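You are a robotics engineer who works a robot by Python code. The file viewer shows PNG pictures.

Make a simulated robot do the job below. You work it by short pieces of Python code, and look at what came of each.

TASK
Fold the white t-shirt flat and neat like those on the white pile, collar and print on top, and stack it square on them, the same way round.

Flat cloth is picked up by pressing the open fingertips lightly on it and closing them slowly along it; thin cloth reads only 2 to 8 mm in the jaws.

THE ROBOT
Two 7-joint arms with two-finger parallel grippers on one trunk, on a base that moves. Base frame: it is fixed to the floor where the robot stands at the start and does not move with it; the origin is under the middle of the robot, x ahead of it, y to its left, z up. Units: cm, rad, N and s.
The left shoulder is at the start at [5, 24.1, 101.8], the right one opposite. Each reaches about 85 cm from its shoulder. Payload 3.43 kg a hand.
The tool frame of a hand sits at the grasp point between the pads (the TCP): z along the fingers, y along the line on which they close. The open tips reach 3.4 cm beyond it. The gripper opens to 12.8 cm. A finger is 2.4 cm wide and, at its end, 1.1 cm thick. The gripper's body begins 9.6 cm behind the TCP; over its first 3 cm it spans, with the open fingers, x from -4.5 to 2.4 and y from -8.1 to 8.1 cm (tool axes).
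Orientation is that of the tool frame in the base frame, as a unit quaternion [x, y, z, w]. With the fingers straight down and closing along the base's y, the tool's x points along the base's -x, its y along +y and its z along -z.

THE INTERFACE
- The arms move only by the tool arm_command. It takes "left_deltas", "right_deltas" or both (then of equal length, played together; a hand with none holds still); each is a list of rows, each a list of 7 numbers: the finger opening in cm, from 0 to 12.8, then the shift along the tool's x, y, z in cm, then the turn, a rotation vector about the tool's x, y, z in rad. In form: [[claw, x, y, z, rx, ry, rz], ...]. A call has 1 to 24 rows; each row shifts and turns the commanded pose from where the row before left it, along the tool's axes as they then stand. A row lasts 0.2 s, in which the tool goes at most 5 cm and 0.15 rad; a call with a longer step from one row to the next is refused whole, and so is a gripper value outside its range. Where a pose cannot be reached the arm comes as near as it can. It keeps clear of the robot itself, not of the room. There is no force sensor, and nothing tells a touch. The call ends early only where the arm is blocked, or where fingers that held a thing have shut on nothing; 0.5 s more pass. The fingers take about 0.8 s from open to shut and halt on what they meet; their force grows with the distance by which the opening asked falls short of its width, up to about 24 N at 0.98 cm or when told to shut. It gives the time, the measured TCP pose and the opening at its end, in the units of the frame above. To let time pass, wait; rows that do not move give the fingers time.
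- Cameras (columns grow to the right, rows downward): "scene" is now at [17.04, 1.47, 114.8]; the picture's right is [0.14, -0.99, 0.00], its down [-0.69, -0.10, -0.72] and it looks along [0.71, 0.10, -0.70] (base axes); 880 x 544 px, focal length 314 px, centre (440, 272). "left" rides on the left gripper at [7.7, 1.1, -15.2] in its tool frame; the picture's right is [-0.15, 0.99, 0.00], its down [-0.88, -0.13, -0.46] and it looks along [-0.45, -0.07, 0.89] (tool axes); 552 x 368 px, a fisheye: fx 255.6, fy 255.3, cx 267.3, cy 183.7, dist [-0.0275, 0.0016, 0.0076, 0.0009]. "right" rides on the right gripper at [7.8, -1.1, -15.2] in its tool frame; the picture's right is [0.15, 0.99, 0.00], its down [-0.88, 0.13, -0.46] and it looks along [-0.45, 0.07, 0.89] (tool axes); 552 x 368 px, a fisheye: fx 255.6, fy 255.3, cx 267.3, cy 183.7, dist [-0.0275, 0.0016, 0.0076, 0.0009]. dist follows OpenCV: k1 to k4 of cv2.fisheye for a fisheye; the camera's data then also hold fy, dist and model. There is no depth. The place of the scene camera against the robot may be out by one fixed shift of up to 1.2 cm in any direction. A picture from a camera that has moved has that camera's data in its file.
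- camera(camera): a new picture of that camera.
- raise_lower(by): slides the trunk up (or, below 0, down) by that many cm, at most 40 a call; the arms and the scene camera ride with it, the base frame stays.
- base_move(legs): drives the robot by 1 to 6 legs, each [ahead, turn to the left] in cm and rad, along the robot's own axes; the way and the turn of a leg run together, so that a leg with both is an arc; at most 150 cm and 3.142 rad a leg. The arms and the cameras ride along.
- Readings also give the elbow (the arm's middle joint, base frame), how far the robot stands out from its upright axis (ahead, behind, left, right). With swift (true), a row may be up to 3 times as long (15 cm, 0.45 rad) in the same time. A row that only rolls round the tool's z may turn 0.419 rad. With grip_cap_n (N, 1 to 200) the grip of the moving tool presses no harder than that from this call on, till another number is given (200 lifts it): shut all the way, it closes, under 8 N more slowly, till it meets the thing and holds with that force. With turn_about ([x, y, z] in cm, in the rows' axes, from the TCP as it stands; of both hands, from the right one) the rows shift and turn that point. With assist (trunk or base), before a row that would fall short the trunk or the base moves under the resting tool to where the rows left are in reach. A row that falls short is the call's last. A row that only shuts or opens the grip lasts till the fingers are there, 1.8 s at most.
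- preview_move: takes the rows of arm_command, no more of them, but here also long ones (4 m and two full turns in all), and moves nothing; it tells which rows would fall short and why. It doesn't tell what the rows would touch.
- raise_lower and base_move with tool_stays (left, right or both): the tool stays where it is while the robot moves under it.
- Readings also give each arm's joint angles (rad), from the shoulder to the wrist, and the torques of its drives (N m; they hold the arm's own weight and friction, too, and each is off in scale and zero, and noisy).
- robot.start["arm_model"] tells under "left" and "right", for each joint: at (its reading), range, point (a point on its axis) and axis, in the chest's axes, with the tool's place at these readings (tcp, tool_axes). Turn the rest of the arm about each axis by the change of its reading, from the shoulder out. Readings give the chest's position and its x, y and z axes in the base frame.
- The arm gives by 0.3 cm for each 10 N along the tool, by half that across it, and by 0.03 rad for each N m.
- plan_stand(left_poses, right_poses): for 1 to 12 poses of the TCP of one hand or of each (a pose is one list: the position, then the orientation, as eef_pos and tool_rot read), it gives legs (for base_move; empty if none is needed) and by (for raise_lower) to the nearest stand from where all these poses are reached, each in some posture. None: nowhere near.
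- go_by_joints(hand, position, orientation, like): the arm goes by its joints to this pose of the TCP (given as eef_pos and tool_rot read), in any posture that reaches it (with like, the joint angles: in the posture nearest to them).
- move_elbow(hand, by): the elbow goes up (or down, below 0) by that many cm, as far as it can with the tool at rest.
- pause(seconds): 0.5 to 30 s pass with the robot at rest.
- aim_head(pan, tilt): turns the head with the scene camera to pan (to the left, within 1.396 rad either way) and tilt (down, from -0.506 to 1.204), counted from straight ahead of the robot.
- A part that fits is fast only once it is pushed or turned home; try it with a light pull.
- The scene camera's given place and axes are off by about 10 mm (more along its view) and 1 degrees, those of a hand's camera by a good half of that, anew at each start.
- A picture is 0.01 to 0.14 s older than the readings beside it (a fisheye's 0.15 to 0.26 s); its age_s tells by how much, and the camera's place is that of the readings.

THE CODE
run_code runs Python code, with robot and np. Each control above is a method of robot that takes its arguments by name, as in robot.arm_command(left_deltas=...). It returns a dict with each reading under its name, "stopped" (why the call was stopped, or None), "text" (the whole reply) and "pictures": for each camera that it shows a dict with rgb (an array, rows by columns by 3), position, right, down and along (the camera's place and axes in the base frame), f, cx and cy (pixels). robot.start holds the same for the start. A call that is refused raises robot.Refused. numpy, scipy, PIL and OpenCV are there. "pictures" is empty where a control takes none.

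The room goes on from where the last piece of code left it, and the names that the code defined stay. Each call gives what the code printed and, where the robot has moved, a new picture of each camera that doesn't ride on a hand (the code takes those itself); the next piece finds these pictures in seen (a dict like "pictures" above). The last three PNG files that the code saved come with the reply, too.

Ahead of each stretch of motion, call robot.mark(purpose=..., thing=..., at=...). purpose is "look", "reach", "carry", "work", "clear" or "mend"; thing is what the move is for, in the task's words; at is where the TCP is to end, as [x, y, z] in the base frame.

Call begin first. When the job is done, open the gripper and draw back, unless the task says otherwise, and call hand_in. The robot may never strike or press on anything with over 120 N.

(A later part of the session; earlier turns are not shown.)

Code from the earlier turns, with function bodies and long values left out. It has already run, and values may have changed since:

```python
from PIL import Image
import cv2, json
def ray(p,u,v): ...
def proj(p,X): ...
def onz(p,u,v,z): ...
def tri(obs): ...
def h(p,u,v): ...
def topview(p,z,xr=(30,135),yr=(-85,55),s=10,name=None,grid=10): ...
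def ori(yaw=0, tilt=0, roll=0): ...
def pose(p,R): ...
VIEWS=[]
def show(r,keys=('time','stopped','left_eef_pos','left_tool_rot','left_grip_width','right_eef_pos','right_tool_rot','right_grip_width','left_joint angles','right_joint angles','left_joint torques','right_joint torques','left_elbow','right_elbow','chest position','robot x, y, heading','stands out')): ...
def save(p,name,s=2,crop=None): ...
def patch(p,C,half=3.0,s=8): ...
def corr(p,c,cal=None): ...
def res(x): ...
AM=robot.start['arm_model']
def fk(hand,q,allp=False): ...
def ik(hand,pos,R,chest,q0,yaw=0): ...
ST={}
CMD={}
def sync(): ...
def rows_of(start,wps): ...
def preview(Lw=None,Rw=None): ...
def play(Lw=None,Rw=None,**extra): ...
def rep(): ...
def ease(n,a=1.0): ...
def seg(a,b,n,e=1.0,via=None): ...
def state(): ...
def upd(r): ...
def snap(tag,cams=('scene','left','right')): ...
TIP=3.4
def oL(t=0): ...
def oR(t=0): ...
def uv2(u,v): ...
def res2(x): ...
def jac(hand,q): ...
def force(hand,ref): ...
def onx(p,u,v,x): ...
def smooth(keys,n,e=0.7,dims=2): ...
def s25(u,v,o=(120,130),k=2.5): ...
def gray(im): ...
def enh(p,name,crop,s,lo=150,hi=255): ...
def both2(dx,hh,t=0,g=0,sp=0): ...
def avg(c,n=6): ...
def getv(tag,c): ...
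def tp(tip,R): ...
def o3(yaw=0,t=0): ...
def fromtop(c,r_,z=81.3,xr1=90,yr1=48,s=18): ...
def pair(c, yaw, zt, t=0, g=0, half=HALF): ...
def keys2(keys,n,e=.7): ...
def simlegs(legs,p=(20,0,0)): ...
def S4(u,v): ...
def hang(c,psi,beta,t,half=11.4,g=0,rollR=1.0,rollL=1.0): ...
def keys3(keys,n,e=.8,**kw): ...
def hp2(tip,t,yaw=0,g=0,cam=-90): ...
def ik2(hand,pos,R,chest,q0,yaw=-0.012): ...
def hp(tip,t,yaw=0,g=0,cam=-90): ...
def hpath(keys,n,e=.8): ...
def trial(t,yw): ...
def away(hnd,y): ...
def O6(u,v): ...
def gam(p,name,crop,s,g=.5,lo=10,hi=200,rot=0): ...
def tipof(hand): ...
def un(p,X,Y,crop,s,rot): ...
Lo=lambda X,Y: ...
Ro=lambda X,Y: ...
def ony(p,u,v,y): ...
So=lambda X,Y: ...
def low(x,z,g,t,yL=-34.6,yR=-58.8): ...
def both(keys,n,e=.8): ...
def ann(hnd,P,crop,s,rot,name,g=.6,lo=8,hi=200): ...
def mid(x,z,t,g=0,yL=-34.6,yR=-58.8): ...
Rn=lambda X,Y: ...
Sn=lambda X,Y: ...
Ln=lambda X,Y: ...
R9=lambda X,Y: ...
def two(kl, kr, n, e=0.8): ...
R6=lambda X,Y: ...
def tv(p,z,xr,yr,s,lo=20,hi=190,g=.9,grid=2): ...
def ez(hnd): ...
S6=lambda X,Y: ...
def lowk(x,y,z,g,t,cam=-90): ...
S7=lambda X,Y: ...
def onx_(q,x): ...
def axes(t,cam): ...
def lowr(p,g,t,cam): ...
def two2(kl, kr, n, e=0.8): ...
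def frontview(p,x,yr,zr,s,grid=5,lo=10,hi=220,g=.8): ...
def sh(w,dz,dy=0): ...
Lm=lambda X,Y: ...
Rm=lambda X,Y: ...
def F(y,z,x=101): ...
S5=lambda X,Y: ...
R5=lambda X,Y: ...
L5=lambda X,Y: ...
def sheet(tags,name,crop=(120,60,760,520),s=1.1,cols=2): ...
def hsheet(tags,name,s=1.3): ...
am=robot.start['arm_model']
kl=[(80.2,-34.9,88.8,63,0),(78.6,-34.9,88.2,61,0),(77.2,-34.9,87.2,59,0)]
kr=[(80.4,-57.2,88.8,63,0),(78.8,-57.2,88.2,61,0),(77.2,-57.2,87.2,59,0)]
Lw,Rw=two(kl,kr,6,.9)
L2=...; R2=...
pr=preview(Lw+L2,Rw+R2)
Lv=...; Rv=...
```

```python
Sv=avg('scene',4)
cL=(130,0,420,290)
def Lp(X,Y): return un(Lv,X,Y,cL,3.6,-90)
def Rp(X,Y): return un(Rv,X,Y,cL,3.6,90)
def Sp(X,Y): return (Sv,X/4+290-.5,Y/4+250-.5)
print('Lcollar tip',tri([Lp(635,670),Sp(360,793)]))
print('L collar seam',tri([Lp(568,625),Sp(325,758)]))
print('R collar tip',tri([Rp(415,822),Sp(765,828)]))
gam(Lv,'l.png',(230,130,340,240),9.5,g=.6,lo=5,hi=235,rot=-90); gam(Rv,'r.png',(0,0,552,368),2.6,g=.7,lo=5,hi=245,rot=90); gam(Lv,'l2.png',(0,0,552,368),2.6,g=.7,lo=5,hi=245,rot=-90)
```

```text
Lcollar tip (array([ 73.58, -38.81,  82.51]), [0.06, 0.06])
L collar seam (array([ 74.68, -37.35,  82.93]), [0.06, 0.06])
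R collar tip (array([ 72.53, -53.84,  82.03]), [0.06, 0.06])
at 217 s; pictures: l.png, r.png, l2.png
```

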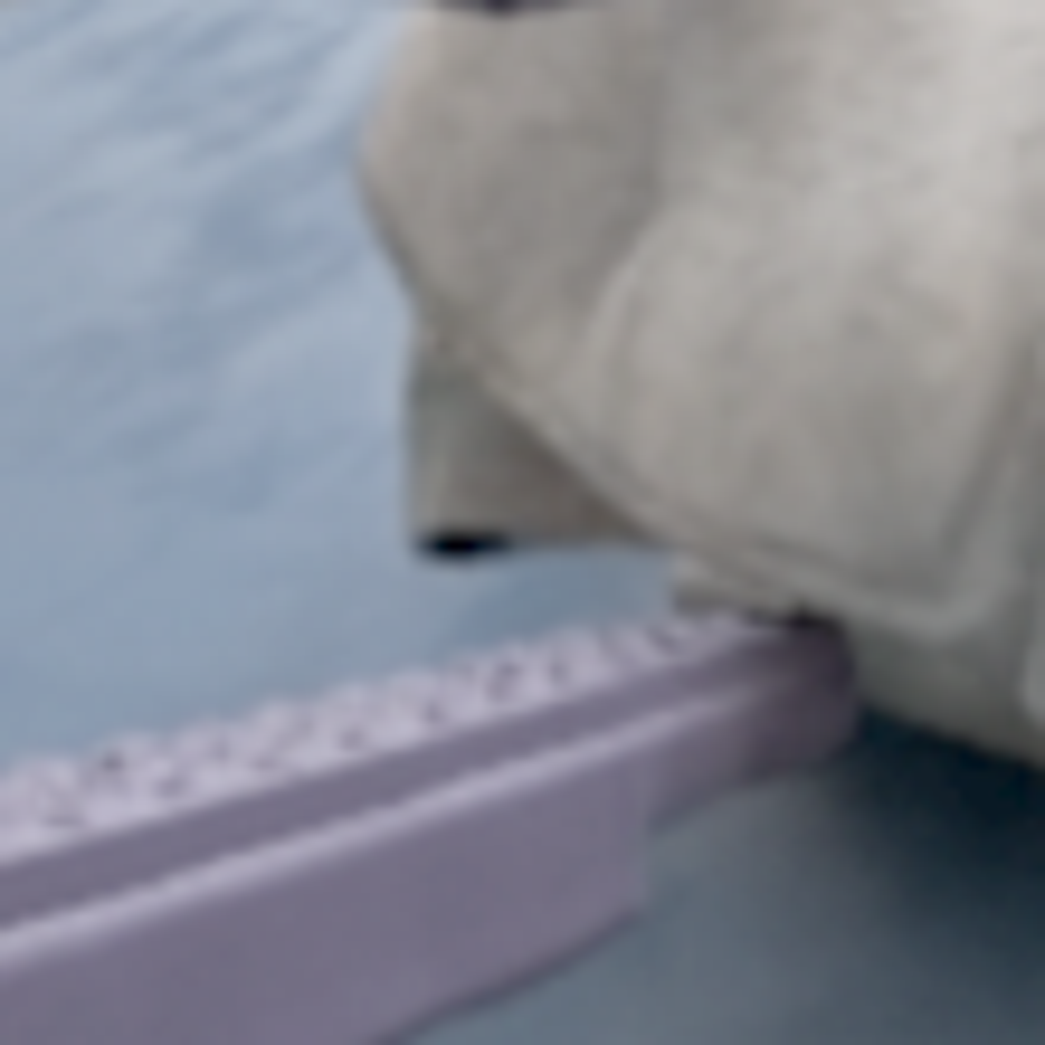

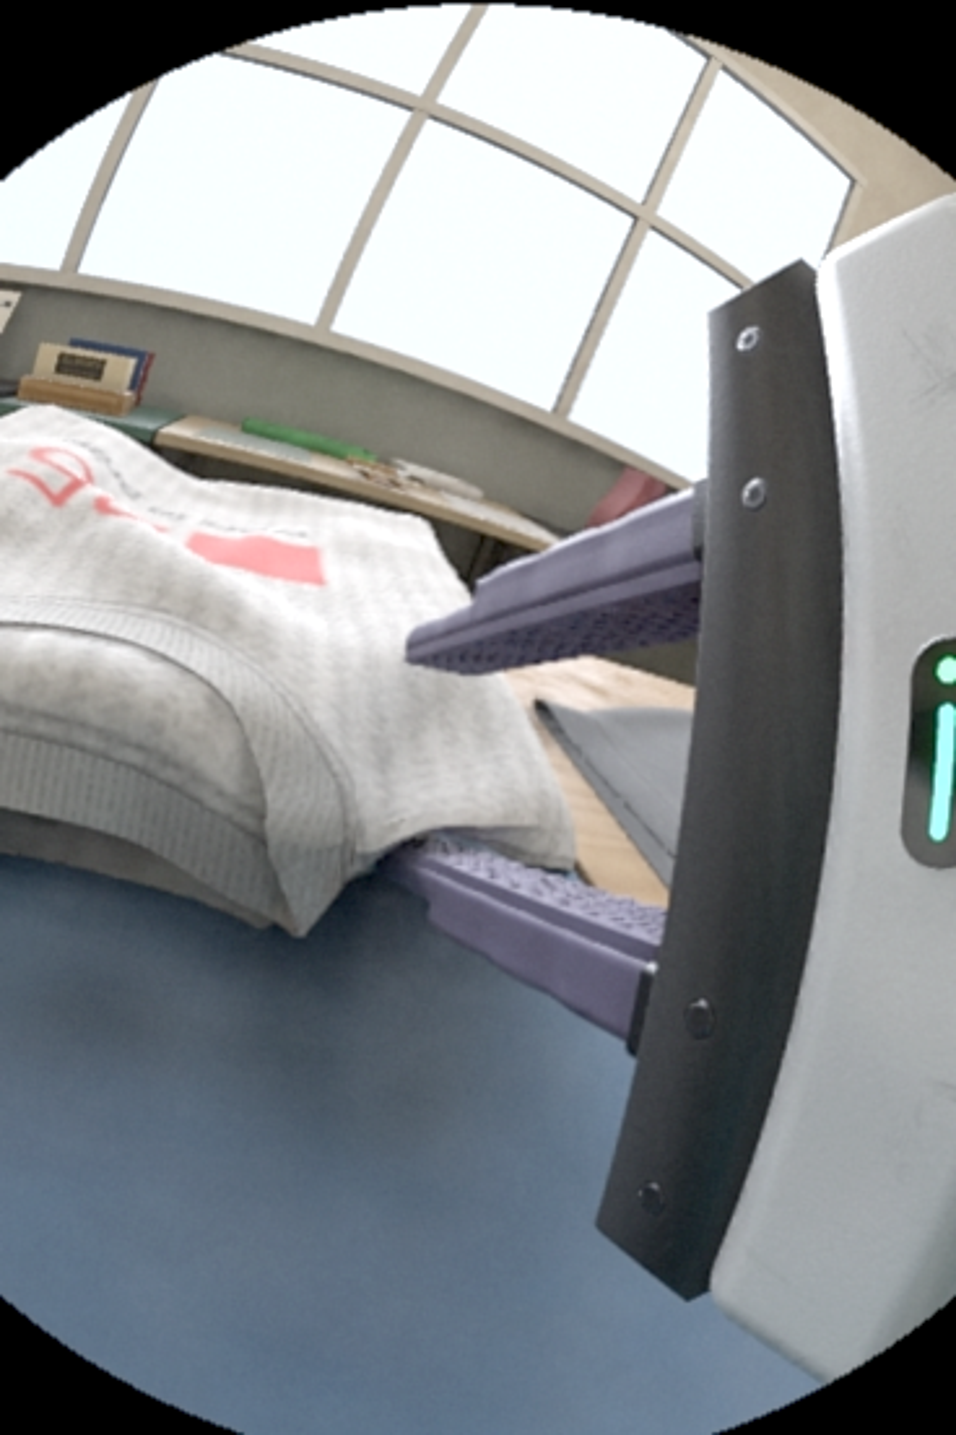

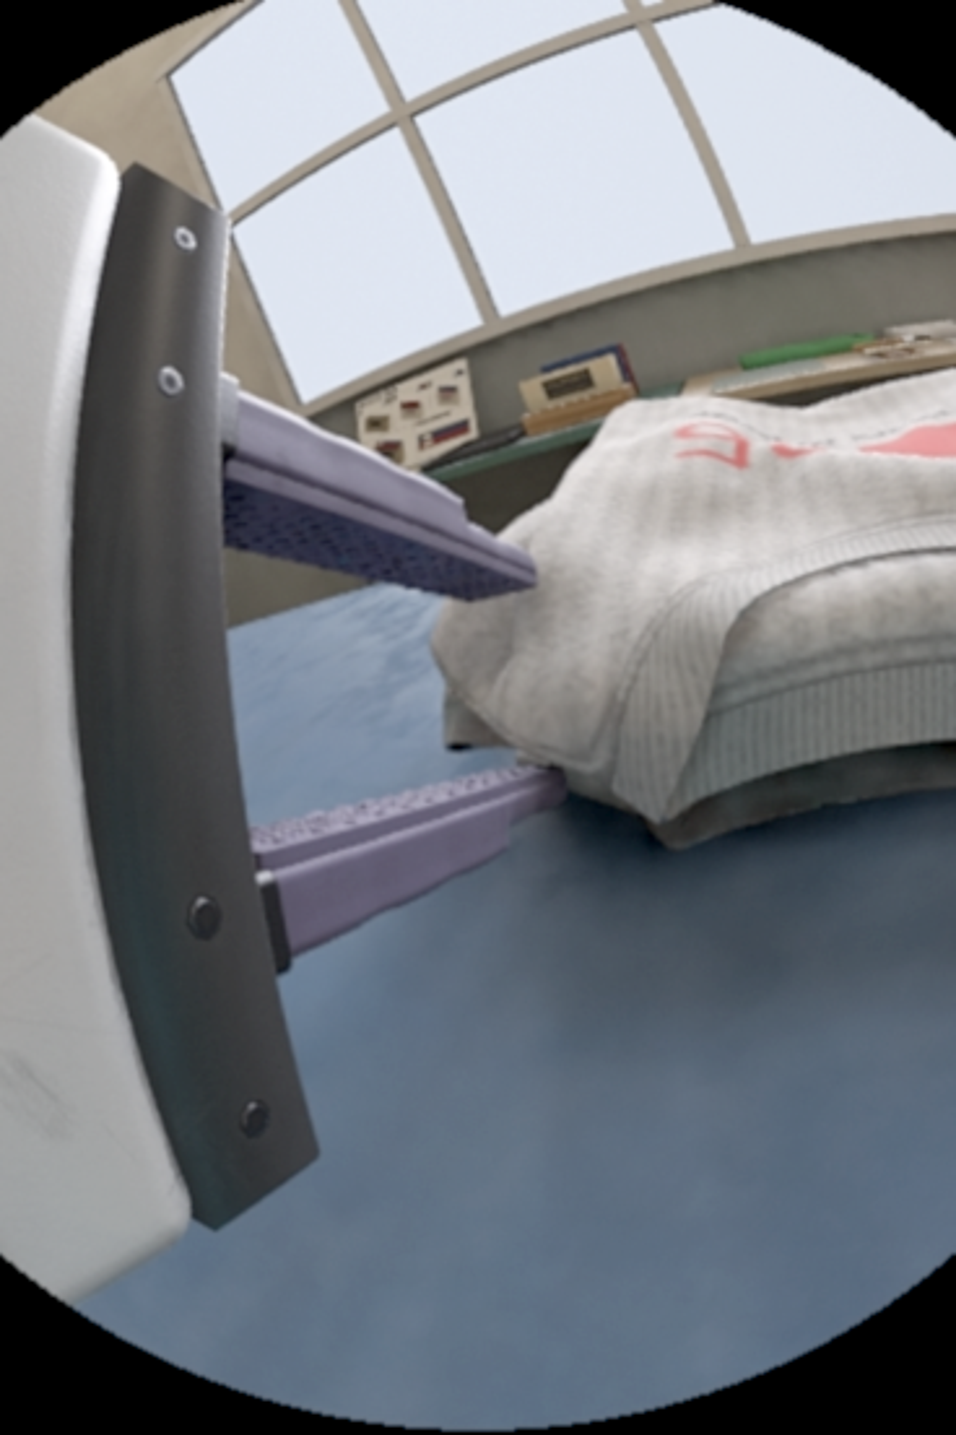

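```python
P4=getv('lay4','left')
gam(P4,'l0.png',(200,130,340,270),7.5,g=.6,lo=5,hi=235,rot=-90)
def mark_pts(p,pts,name,crop,s,rot,g=.6,lo=5,hi=235):
    gam(p,name,crop,s,g,lo,hi,rot); im=np.array(Image.open(name)); W=(crop[2]-crop[0])*s;H=(crop[3]-crop[1])*s
    for lab,X in pts:
        u,v=proj(p,X); u=(u+.5-crop[0])*s; v=(v+.5-crop[1])*s
        if rot==-90: a,b=H-v,u
        elif rot==90: a,b=v,W-u
        else: a,b=u,v
        cv2.circle(im,(int(a),int(b)),5,(255,0,0),1); cv2.putText(im,lab,(int(a)+6,int(b)-4),0,.5,(255,255,0),1)
    Image.fromarray(im).save(name)
pts=[('top',(80.4,-33,85)),('mid',(80,-33,83)),('bot',(79.4,-33,80.6)),('ct',(75.6,-39.4,84)),('cb',(74.3,-39,80.4))]
mark_pts(P4,pts,'l0.png',(200,130,340,270),7.5,-90)
mark_pts(Lv,pts+[('h',(75.5,-32,84)),('h2',(77,-31,84))],'l.png',(200,130,340,270),7.5,-90)
```

```text
at 217 s; pictures: l0.png, l.png
```

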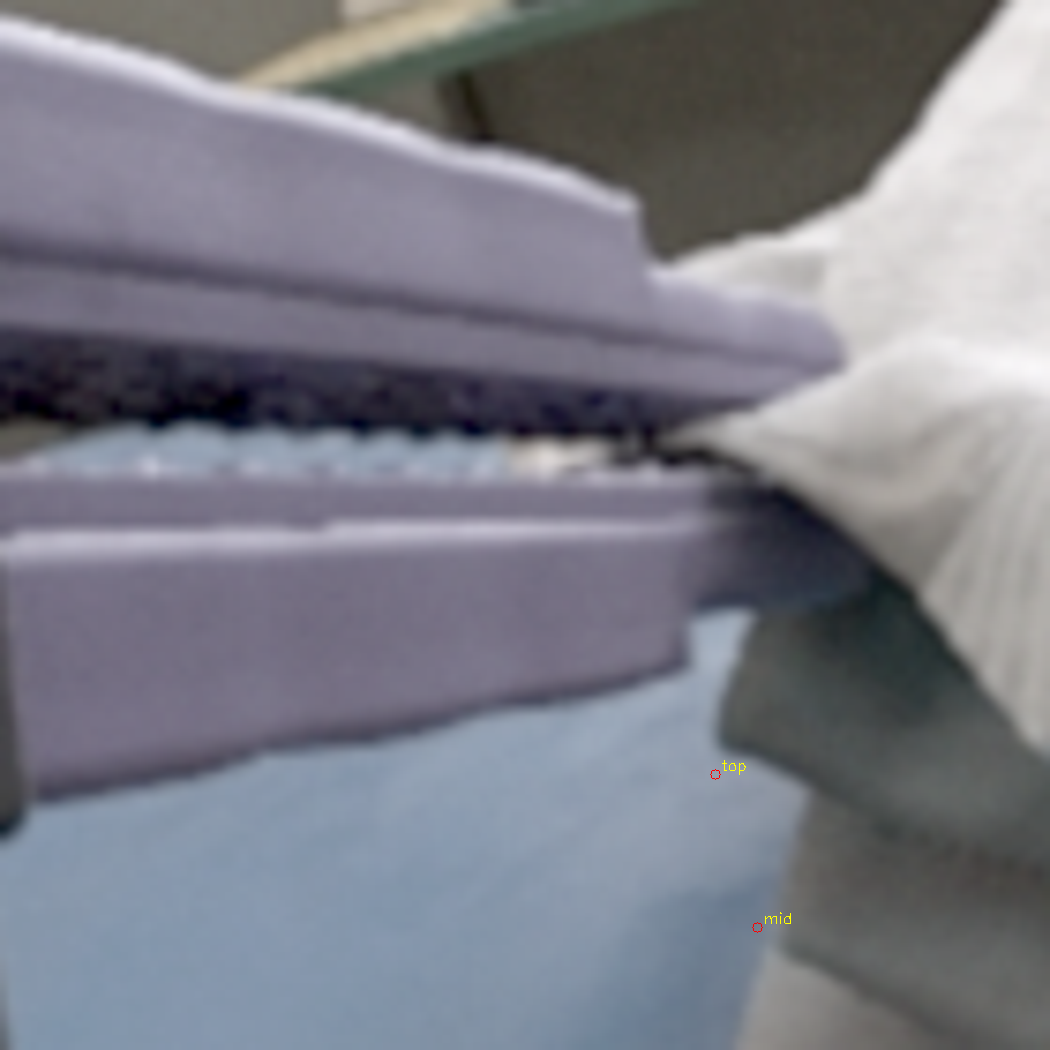

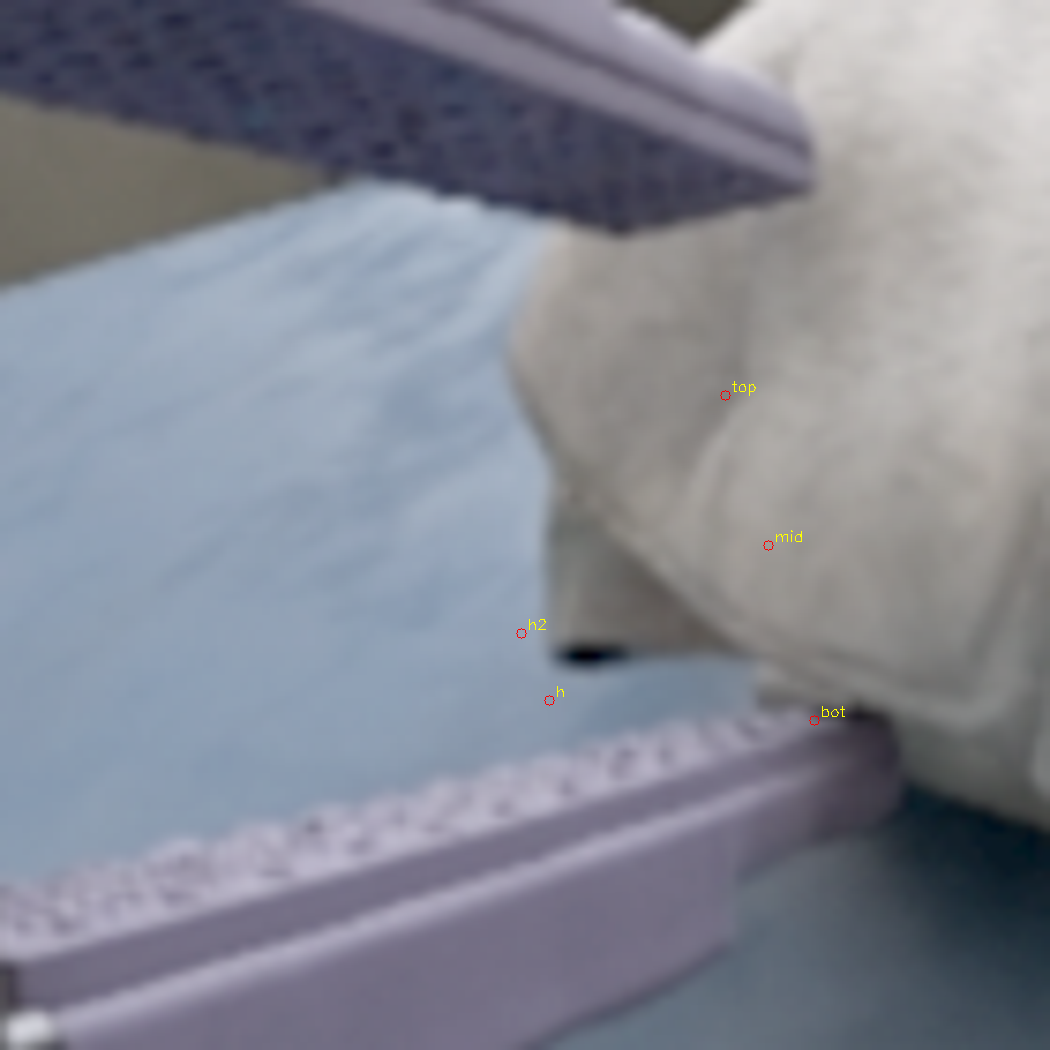

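```python
print(np.array(AM['left']['range']).round(2).tolist())
chest=np.array(ST['chest position'])
def chk(hand,W,chest=None,q=None,yaw=-0.012,every=1):
    chest=np.array(ST['chest position']) if chest is None else np.array(chest)
    q=np.array(ST[hand+'_joint angles']) if q is None else q
    for i,(p,R,g) in enumerate(W):
        q,e,el=ik2(hand,p,R,chest,q,yaw)
        if i%every==0 or i==len(W)-1: print(i,(p+R.apply([0,0,TIP])).round(1),q.round(2),'err',round(e,2),'elbow',el.round(0))
    return q
kl=[(76.6,-34.9,85.9,59,0,5,-270),(75.2,-34.6,85.4,57,0,5,-270),(73.5,-31.5,85.6,52,-8,5,-262),(73.5,-26,88,47,-30,4.6,-205),(75.5,-23,87.5,50,-62,4.2,-130),(77,-24,85.5,56,-80,4,-90)]
Lw=hpath(kl,24,.8)
kr=[(76.6,-57.2,85.9,59,0,5,-90),(75.0,-57.2,85.2,57,0,5,-90),(71.5,-56,85.2,52,0,5,-90),(69.8,-50,85.2,52,3,5,-90),(69.8,-42,85,56,7,5,-90),(71.5,-37.3,84.4,60,10,5,-90)]
Rw=hpath(kr,24,.8)
chk('left',Lw,every=3); chk('right',Rw,every=3)
print(np.abs(np.array(rows_of(CMD['left'],Lw))[:,1:]).max(0), max(np.linalg.norm(r[4:]) for r in rows_of(CMD['left'],Lw)))
pr=preview(Lw,Rw)
```

```text
[[-1.15, 2.97], [-0.4, 2.57], [-2.57, 2.57], [0.03, 2.51], [-2.86, 2.86], [-2.01, 2.01], [-3.0, 3.0]]
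0 [ 75.9 -34.8  85.6] [ 1.78  0.32 -2.42  2.33 -2.84  1.56  0.84] err 0.01 elbow [ 63. -14. 120.]
3 [ 73.7 -32.3  85.5] [ 1.95  0.39 -2.56  2.45 -2.85  1.37  0.94] err 0.49 elbow [ 61. -12. 124.]
6 [ 73.5 -29.   86.4] [ 0.6   1.12 -1.04  2.49 -2.84  1.18 -0.04] err 0.01 elbow [ 43.   5. 103.]
9 [ 73.5 -26.4  87.9] [ 0.38  1.32 -0.68  2.43 -2.43  0.88  0.16] err 0.0 elbow [ 38.   7. 107.]
12 [ 73.9 -24.4  87.9] [ 0.36  1.46 -0.64  2.26 -1.88  0.59  0.14] err 0.0 elbow [ 37.   8. 111.]
15 [ 75.1 -23.1  87.7] [ 0.37  1.4  -0.59  2.01 -1.3   0.71 -0.05] err 0.0 elbow [ 37.   8. 109.]
18 [ 76.  -23.1  87. ] [ 0.47  1.24 -0.6   1.78 -1.12  0.96  0.07] err 0.0 elbow [ 40.   6. 106.]
21 [ 76.7 -23.7  85.9] [ 0.56  1.11 -0.65  1.58 -1.05  1.14  0.18] err 0.0 elbow [ 43.   5. 103.]
23 [ 77.  -24.   85.5] [ 0.59  1.07 -0.67  1.51 -1.04  1.19  0.22] err 0.0 elbow [ 44.   4. 102.]
0 [ 76.3 -57.2  85.7] [ 1.79  0.25 -2.4   2.29 -2.81  1.55  0.85] err 0.01 elbow [ 62. -77. 120.]
3 [ 74.5 -57.2  85.2] [ 1.79  0.24 -2.39  2.33 -2.77  1.56  0.86] err 0.01 elbow [ 62. -77. 120.]
6 [ 71.6 -56.1  85.2] [ 1.79  0.22 -2.32  2.38 -2.66  1.58  0.86] err 0.01 elbow [ 63. -76. 120.]
9 [ 70.1 -52.5  85.2] [ 1.79  0.08 -2.28  2.35 -2.58  1.61  0.9 ] err 0.0 elbow [ 63. -72. 120.]
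12 [ 69.8 -47.9  85.2] [ 1.76 -0.03 -2.21  2.26 -2.53  1.62  0.87] err 0.0 elbow [ 63. -69. 119.]
15 [ 69.8 -43.7  85.1] [ 1.68 -0.11 -2.17  2.16 -2.57  1.67  0.81] err 0.0 elbow [ 63. -66. 117.]
18 [ 70.1 -40.3  84.9] [ 1.62 -0.18 -2.15  2.07 -2.62  1.69  0.76] err 0.0 elbow [ 63. -64. 115.]
21 [ 71.1 -38.   84.5] [ 1.6  -0.22 -2.16  1.98 -2.66  1.66  0.74] err 0.0 elbow [ 63. -63. 115.]
23 [ 71.5 -37.3  84.4] [ 1.6  -0.24 -2.17  1.96 -2.67  1.65  0.73] err 0.0 elbow [ 62. -62. 114.]
[1.57 0.87 0.65 0.06 0.05 0.16] 0.16829864935117045
left hand would fall short: row 5, 6, 7, 8 (row 5: joint 3, 5 at its end (1 is at the shoulder); short by 1.5 cm and 0.07 rad; another posture of the arm reaches the last pose; with assist the robot looks for a place from which the rows are in reach)
at 217 s; pictures: scene
```

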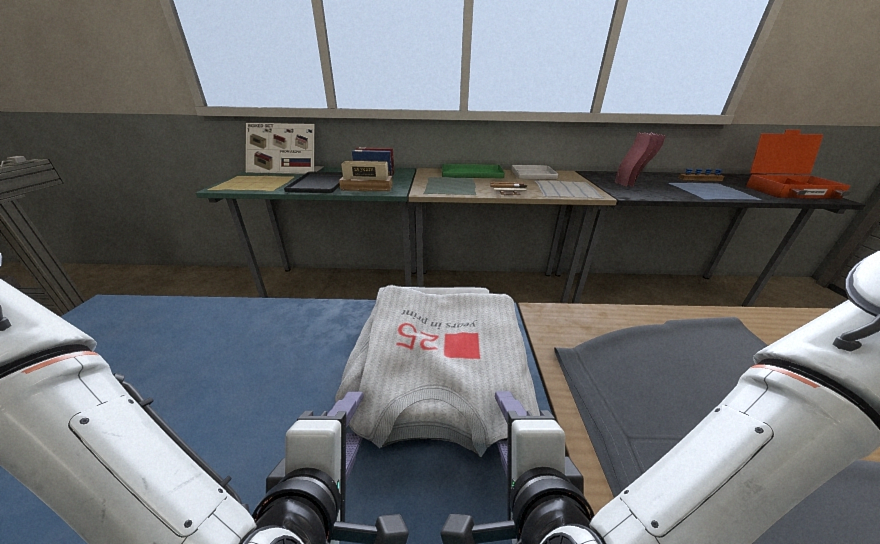

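```python
kl=[(76.6,-34.9,85.9,59,0,5,-270),(75.3,-34.7,85.3,55,0,5,-270),(74.2,-32.5,85.3,46,-3,5,-268),(74,-27,87.5,36,-20,4.6,-235),(75.5,-23.5,87.5,40,-58,4.2,-150),(77,-24.5,85.5,56,-80,4,-90)]
Lw=hpath(kl,24,.6)
print(max(np.linalg.norm(r[4:]) for r in rows_of(CMD['left'],Lw)))
chk('left',Lw,every=3)
pr=preview(Lw,Rw)
for (p,R,g) in Lw[:10]:
    t_=p+R.apply([0,0,TIP]); u=R.apply([0,1,0]); print((t_+u*g/2).round(1),(t_-u*g/2).round(1))
```

```text
0.14246453830625316
0 [ 75.7 -34.8  85.4] [ 1.78  0.34 -2.39  2.34 -2.82  1.54  0.81] err 0.01 elbow [ 63. -14. 120.]
3 [ 74.2 -32.   85.3] [ 1.82  0.66 -2.28  2.41 -2.68  1.3   0.51] err 0.01 elbow [ 58.  -5. 120.]
6 [ 74.  -28.1  87.1] [ 1.96  1.01 -2.27  2.4  -2.4   0.97  0.29] err 0.0 elbow [ 50.   3. 120.]
9 [ 74.1 -25.7  87.5] [ 2.    1.23 -2.27  2.32 -2.14  0.77  0.19] err 0.0 elbow [ 45.   6. 118.]
12 [ 74.8 -24.1  87.5] [ 1.99  1.34 -2.25  2.17 -1.7   0.64  0.04] err 0.0 elbow [ 42.   7. 117.]
15 [ 75.5 -23.5  87.5] [ 1.93  1.33 -2.2   1.99 -1.22  0.65 -0.06] err 0.0 elbow [ 42.   7. 117.]
18 [ 76.2 -23.7  86.9] [ 1.8   1.28 -2.14  1.81 -0.81  0.71 -0.13] err 0.0 elbow [ 44.   7. 116.]
21 [ 76.7 -24.2  85.9] [ 1.66  1.21 -2.08  1.62 -0.49  0.82 -0.17] err 0.0 elbow [ 46.   6. 115.]
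23 [ 77.  -24.5  85.5] [ 1.59  1.16 -2.06  1.52 -0.37  0.89 -0.16] err 0.0 elbow [ 47.   5. 114.]
every row is in reach
[ 74.3 -34.8  83.3] [ 77.1 -34.8  87.5]
[ 73.5 -34.4  83.3] [ 76.5 -34.4  87.3]
[ 72.7 -33.3  83.4] [ 76.  -33.3  87.2]
[ 72.4 -32.   83.6] [ 75.9 -32.   87.1]
[ 72.2 -30.8  84.1] [ 75.9 -30.6  87.3]
[ 72.1 -29.6  84.9] [ 75.9 -29.1  87.8]
[ 72.1 -28.6  85.8] [ 75.9 -27.6  88.4]
[ 72.1 -27.8  86.4] [ 75.9 -26.4  88.6]
[ 72.2 -27.3  86.5] [ 75.9 -25.5  88.5]
[ 72.3 -26.8  86.7] [ 75.9 -24.7  88.3]
at 217 s; pictures: scene
```

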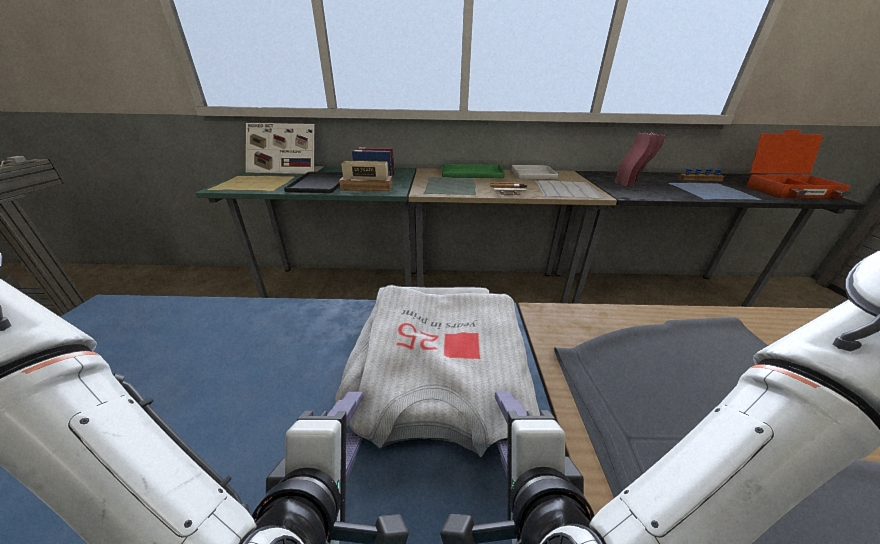

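```python
robot.mark(purpose='mend',thing='white t-shirt (reach for its left shoulder edge and hem corner)',at=[float(v) for v in Rw[-1][0]])
play(Lw,Rw); rep()
V=snap('pre5'); Lv=avg('left',5);Rv=avg('right',5); Sv=avg('scene',3)
gam(Lv,'l.png',(100,0,440,280),3.6,g=.7,lo=5,hi=245,rot=-90); gam(Rv,'r.png',(130,0,420,290),3.6,g=.7,lo=5,hi=245,rot=90); save(Sv,'s.png',4,(240,250,590,500))
```

```text
left pos [ 76.45 -21.73  87.5 ] err [-0.06 -0.01  0.1 ] roterr(deg) [0.19 0.06 0.11] grip 4.14
   q [1.545, 1.183, -1.986, 1.534, -0.426, 0.895, -0.115] tau [12.45, 1.18, 5.17, 0.35, 0.62, 0.01, -0.09] elbow [46.9, 5.3, 113.5]
right pos [ 68.58 -37.91  86.04] err [-0.02 -0.1  -0.06] roterr(deg) [-0.26  0.3  -0.02] grip 5.04
   q [1.571, -0.215, -2.149, 1.958, -2.688, 1.66, 0.693] tau [9.04, 0.18, 5.47, 0.89, -0.63, 0.61, -0.12] elbow [62.6, -62.9, 113.6]
t 222.8 chest [27.86, -46.55, 114.66]
at 223 s; pictures: scene, l.png, r.png, s.png
```

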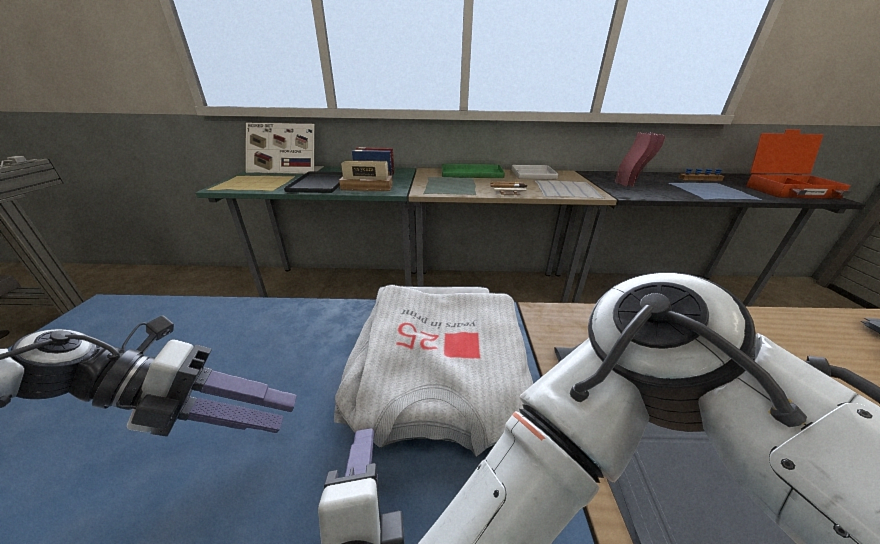

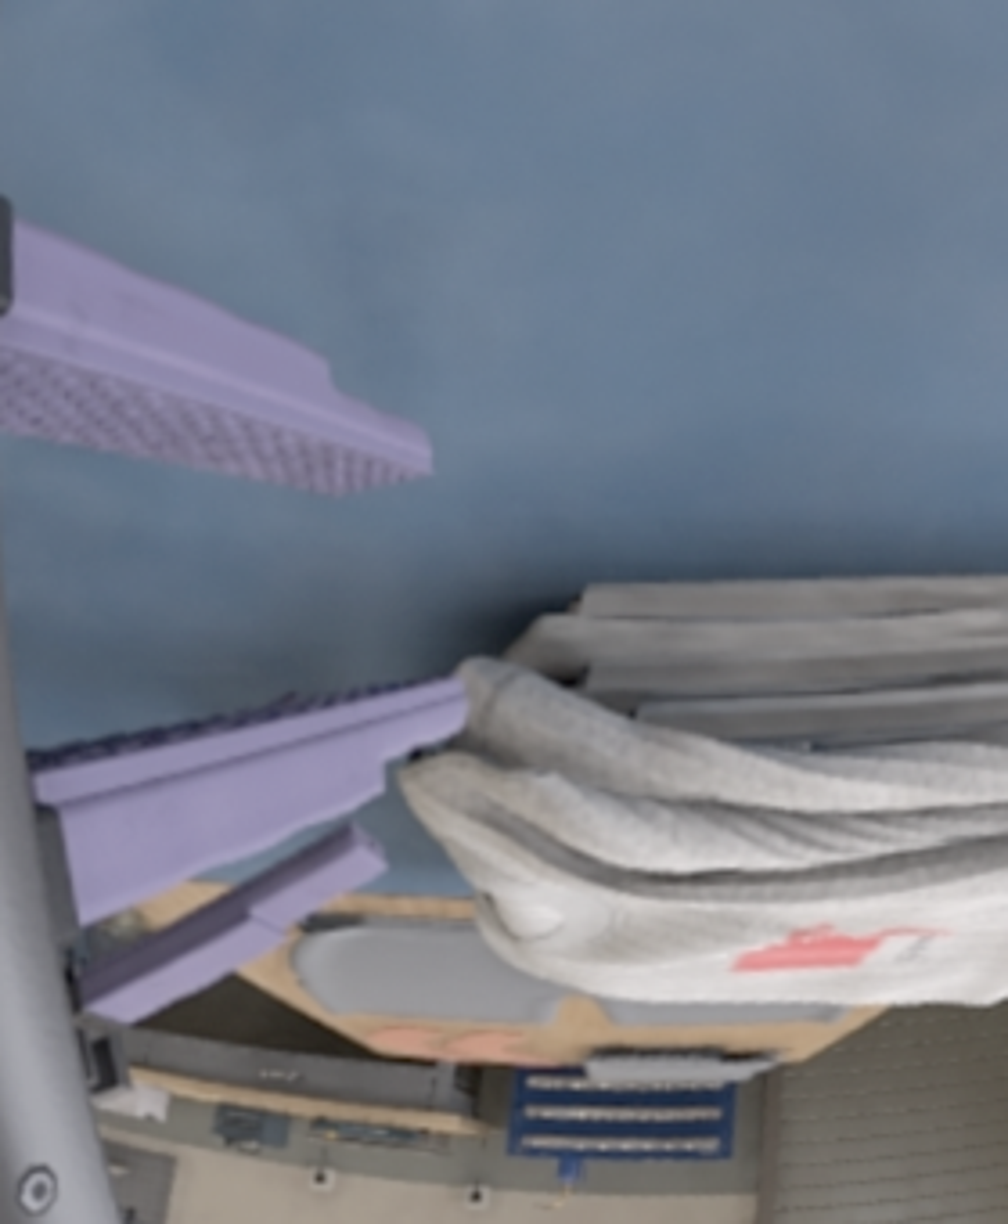

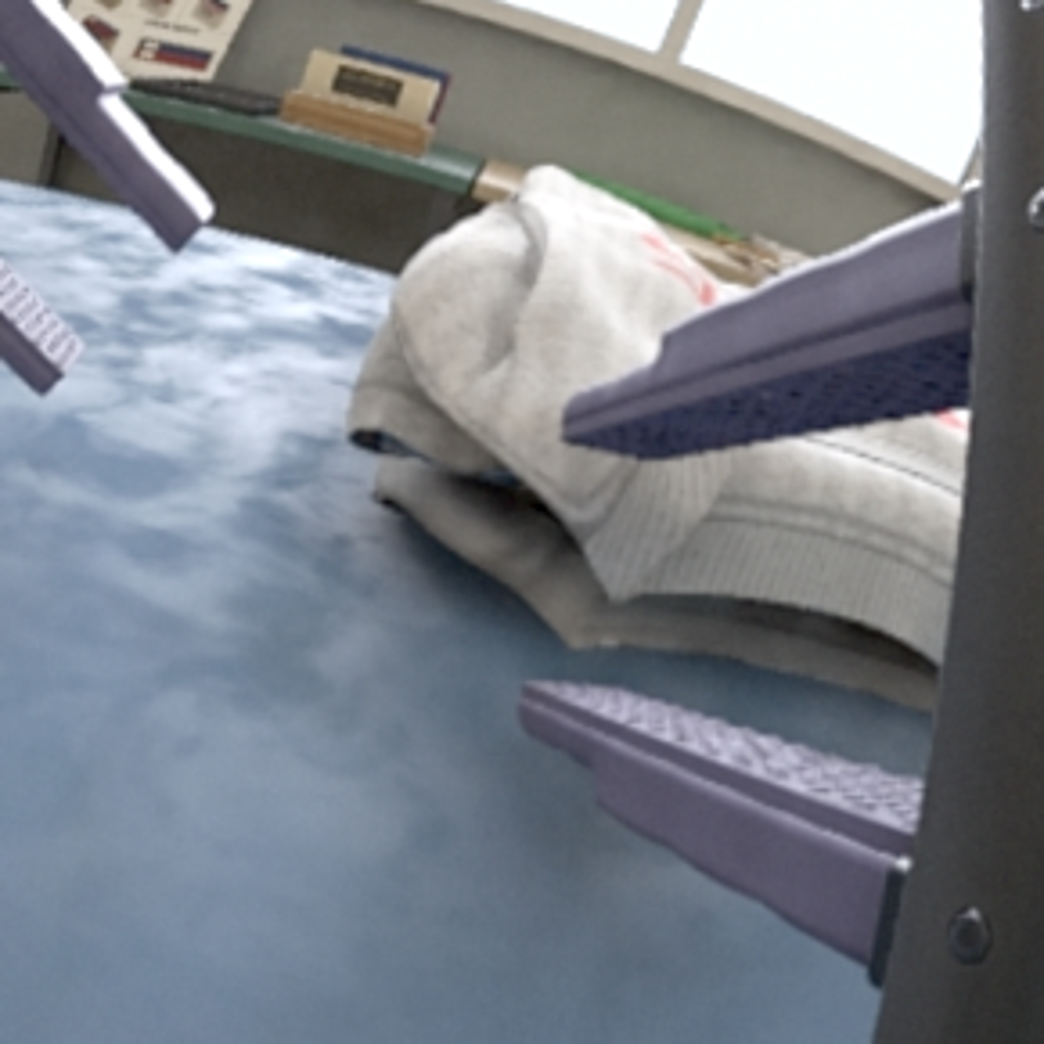

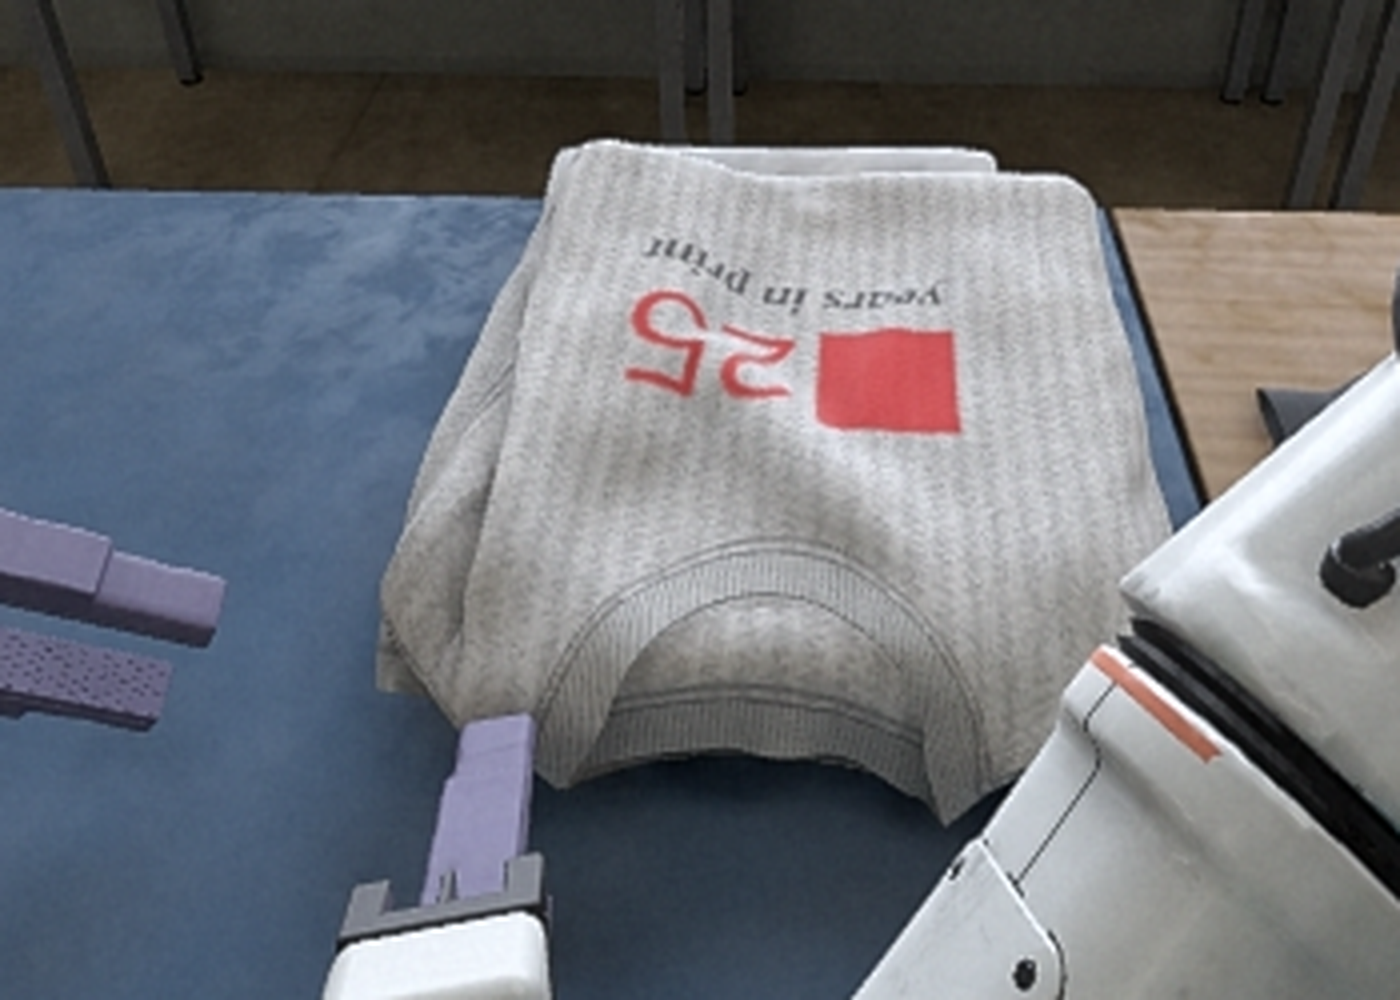

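```python
def Rp(X,Y): return un(Rv,X,Y,(130,0,420,290),3.6,90)
def Lp(X,Y): return un(Lv,X,Y,(100,0,440,280),3.6,-90)
def Sp(X,Y): return (Sv,X/4+240-.5,Y/4+250-.5)
L4=getv('rel4','left')
def L4p(X,Y): return un(L4,X,Y,(130,0,420,290),3.6,-90)
print('hem corner',tri([Sp(378,690),Rp(350,437),Lp(470,660)]),tri([Sp(378,690),Rp(350,437),L4p(338,567)]))
print('collar tip',tri([Sp(568,788),Rp(617,601)]),tri([Sp(568,788),Rp(617,601),Lp(400,770)]))
def curve_tri(A,B):
    # A,B lists of (pic,u,v); match each A point to the polyline B
    out=[]
    for a in A:
        best=None
        for b0,b1 in zip(B[:-1],B[1:]):
            for s in np.linspace(0,1,30):
                b=(b0[0],b0[1]*(1-s)+b1[1]*s,b0[2]*(1-s)+b1[2]*s)
                o1,d1=ray(*a);o2,d2=ray(*b); n=np.cross(d1,d2); e=abs((o2-o1)@n)/np.linalg.norm(n)
                if best is None or e<best[0]: best=(e,b)
        X,e=tri([a,best[1]]); out.append((X.round(1).tolist(),e[0]))
    return out
print(curve_tri([Rp(*q) for q in[(398,330),(412,375),(445,410),(490,450),(530,490),(565,523),(582,540)]],[L4p(*q) for q in[(316,420),(330,465),(375,520),(430,565),(500,600),(545,622),(575,635)]]))
print(curve_tri([Rp(*q) for q in[(398,330),(412,375),(445,410),(490,450),(530,490),(565,523),(582,540)]],[Sp(*q) for q in[(382,600),(390,635),(415,670),(440,705),(462,728),(535,765),(568,788)]]))
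gam(Rv,'r.png',(215,75,325,195),9,g=.6,lo=5,hi=235,rot=90); gam(Lv,'l.png',(270,50,390,200),8,g=.7,lo=5,hi=245,rot=90)
```

```text
hem corner (array([ 77.03, -31.3 ,  83.61]), [0.12, 0.1, 0.06]) (array([ 76.86, -31.35,  83.73]), [0.09, 0.06, 0.03])
collar tip (array([ 73.67, -39.02,  82.59]), [0.04, 0.04]) (array([ 73.11, -39.03,  83.25]), [0.2, 0.39, 0.27])
[([77.8, -31.9, 86.6], 0.01), ([76.8, -32.6, 85.8], 0.0), ([75.6, -33.6, 85.6], 0.0), ([74.5, -34.9, 85.3], 0.01), ([73.9, -36.0, 84.8], 0.0), ([73.4, -37.0, 84.4], 0.0), ([73.3, -37.5, 84.2], 0.0)]
[([77.7, -31.9, 86.7], 0.0), ([76.9, -32.6, 85.8], 0.0), ([75.9, -33.6, 85.5], 0.0), ([74.7, -34.9, 85.2], 0.01), ([74.3, -36.1, 84.7], 0.01), ([74.0, -37.1, 84.2], 0.02), ([73.9, -37.6, 83.9], 0.01)]
at 223 s; pictures: r.png, l.png
```

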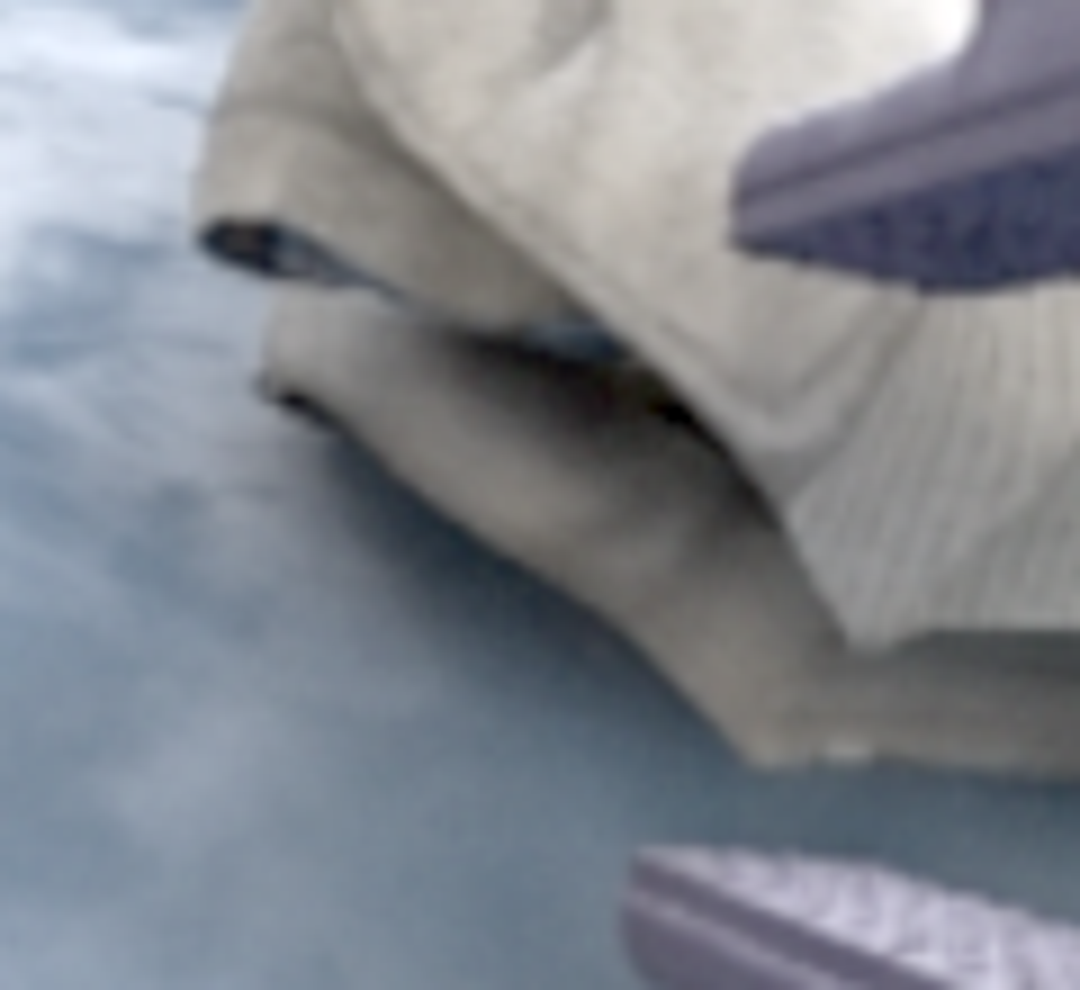

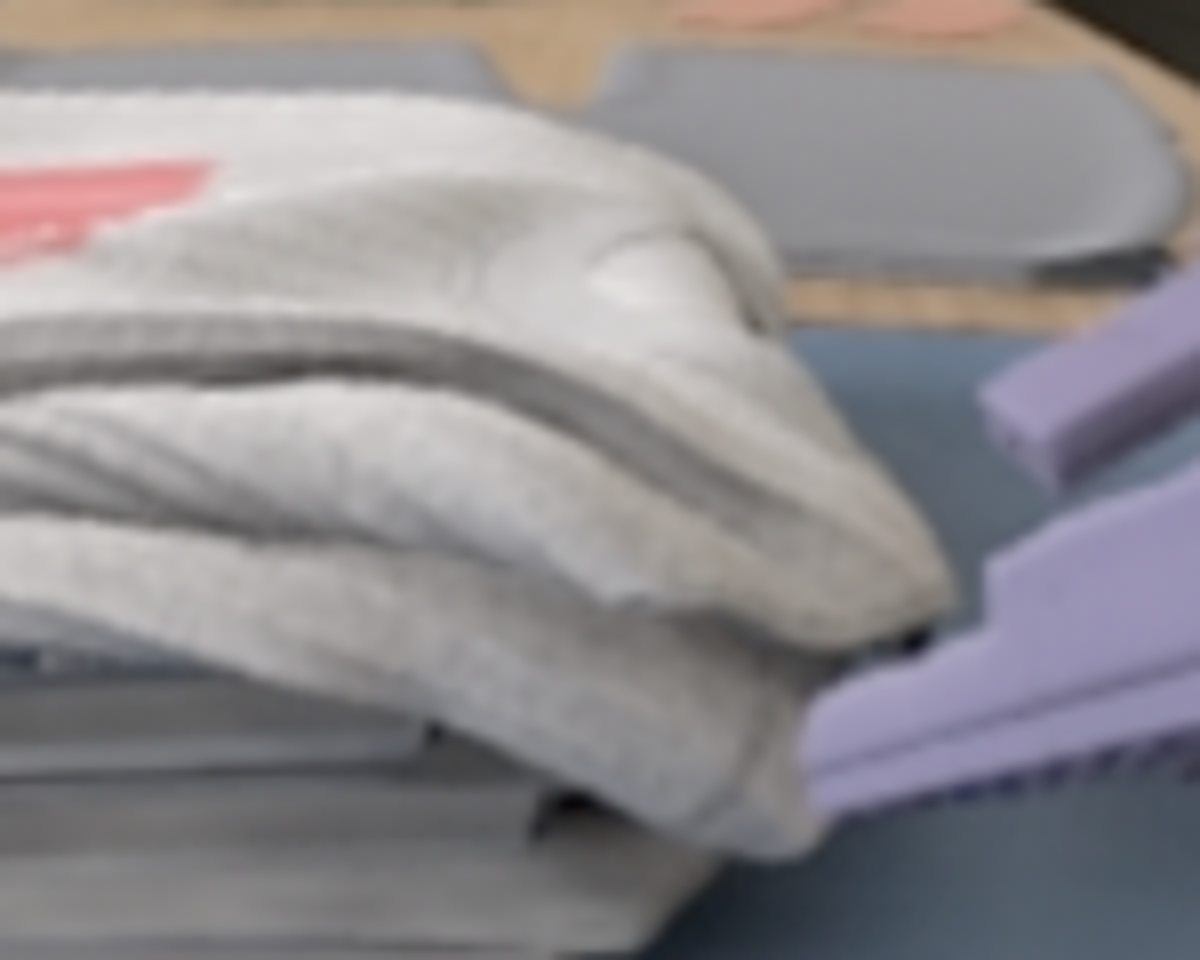

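```python
def lowy(p,g,t,yaw,cam=-90):
    R=hp((0,0,0),t,yaw,0,cam)[1]; u=R.apply([0,1,0]); u=u if u[2]>0 else -u
    c=np.array(p)+u*g/2; return (*c,t,yaw,g,cam)
k0=(*tipof('right'),60,10,5,-90)
kr=[k0,lowy((73.2,-35.4,83.3),4.8,61,7),lowy((74.8,-35.0,84.1),4.5,62,5),lowy((75.7,-34.8,85.2),4.2,62,4),lowy((76.6,-34.6,86.5),4,62,3),lowy((77.6,-34.5,87.8),3.8,62,3)]
Rw=hpath(kr,12,.7)
pr=preview(None,Rw)
if 'every row is in reach' in pr['text']:
    robot.mark(purpose='mend',thing='white t-shirt (take its left shoulder edge)',at=[float(v) for v in Rw[-1][0]])
    play(None,Rw); rep()
    V=snap('scoop5'); Lv=avg('left',5);Rv=avg('right',5)
    gam(Lv,'l.png',(230,30,440,260),5,g=.7,lo=5,hi=245,rot=90); gam(Rv,'r.png',(190,50,370,240),5.5,g=.6,lo=5,hi=245,rot=90); save(V['scene'],'s.png',6,(280,330,460,490))
```

```text
every row is in reach
left pos [ 76.46 -21.7   87.5 ] err [-0.05  0.02  0.1 ] roterr(deg) [ 0.2  -0.09  0.07] grip 4.14
   q [1.545, 1.185, -1.986, 1.536, -0.428, 0.895, -0.115] tau [11.67, 0.78, 5.28, 0.33, 0.7, 0.1, -0.05] elbow [46.9, 5.3, 113.5]
right pos [ 75.51 -34.68  90.93] err [ 0.02 -0.07 -0.14] roterr(deg) [-0.32  0.37  0.03] grip 3.75
   q [1.63, -0.255, -2.016, 1.696, -2.567, 1.595, 0.541] tau [9.6, -0.32, 5.73, -0.66, -0.78, 0.49, -0.04] elbow [62.2, -61.6, 115.5]
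t 226.2 chest [27.86, -46.55, 114.66]
at 226 s; pictures: scene, l.png, r.png, s.png
```

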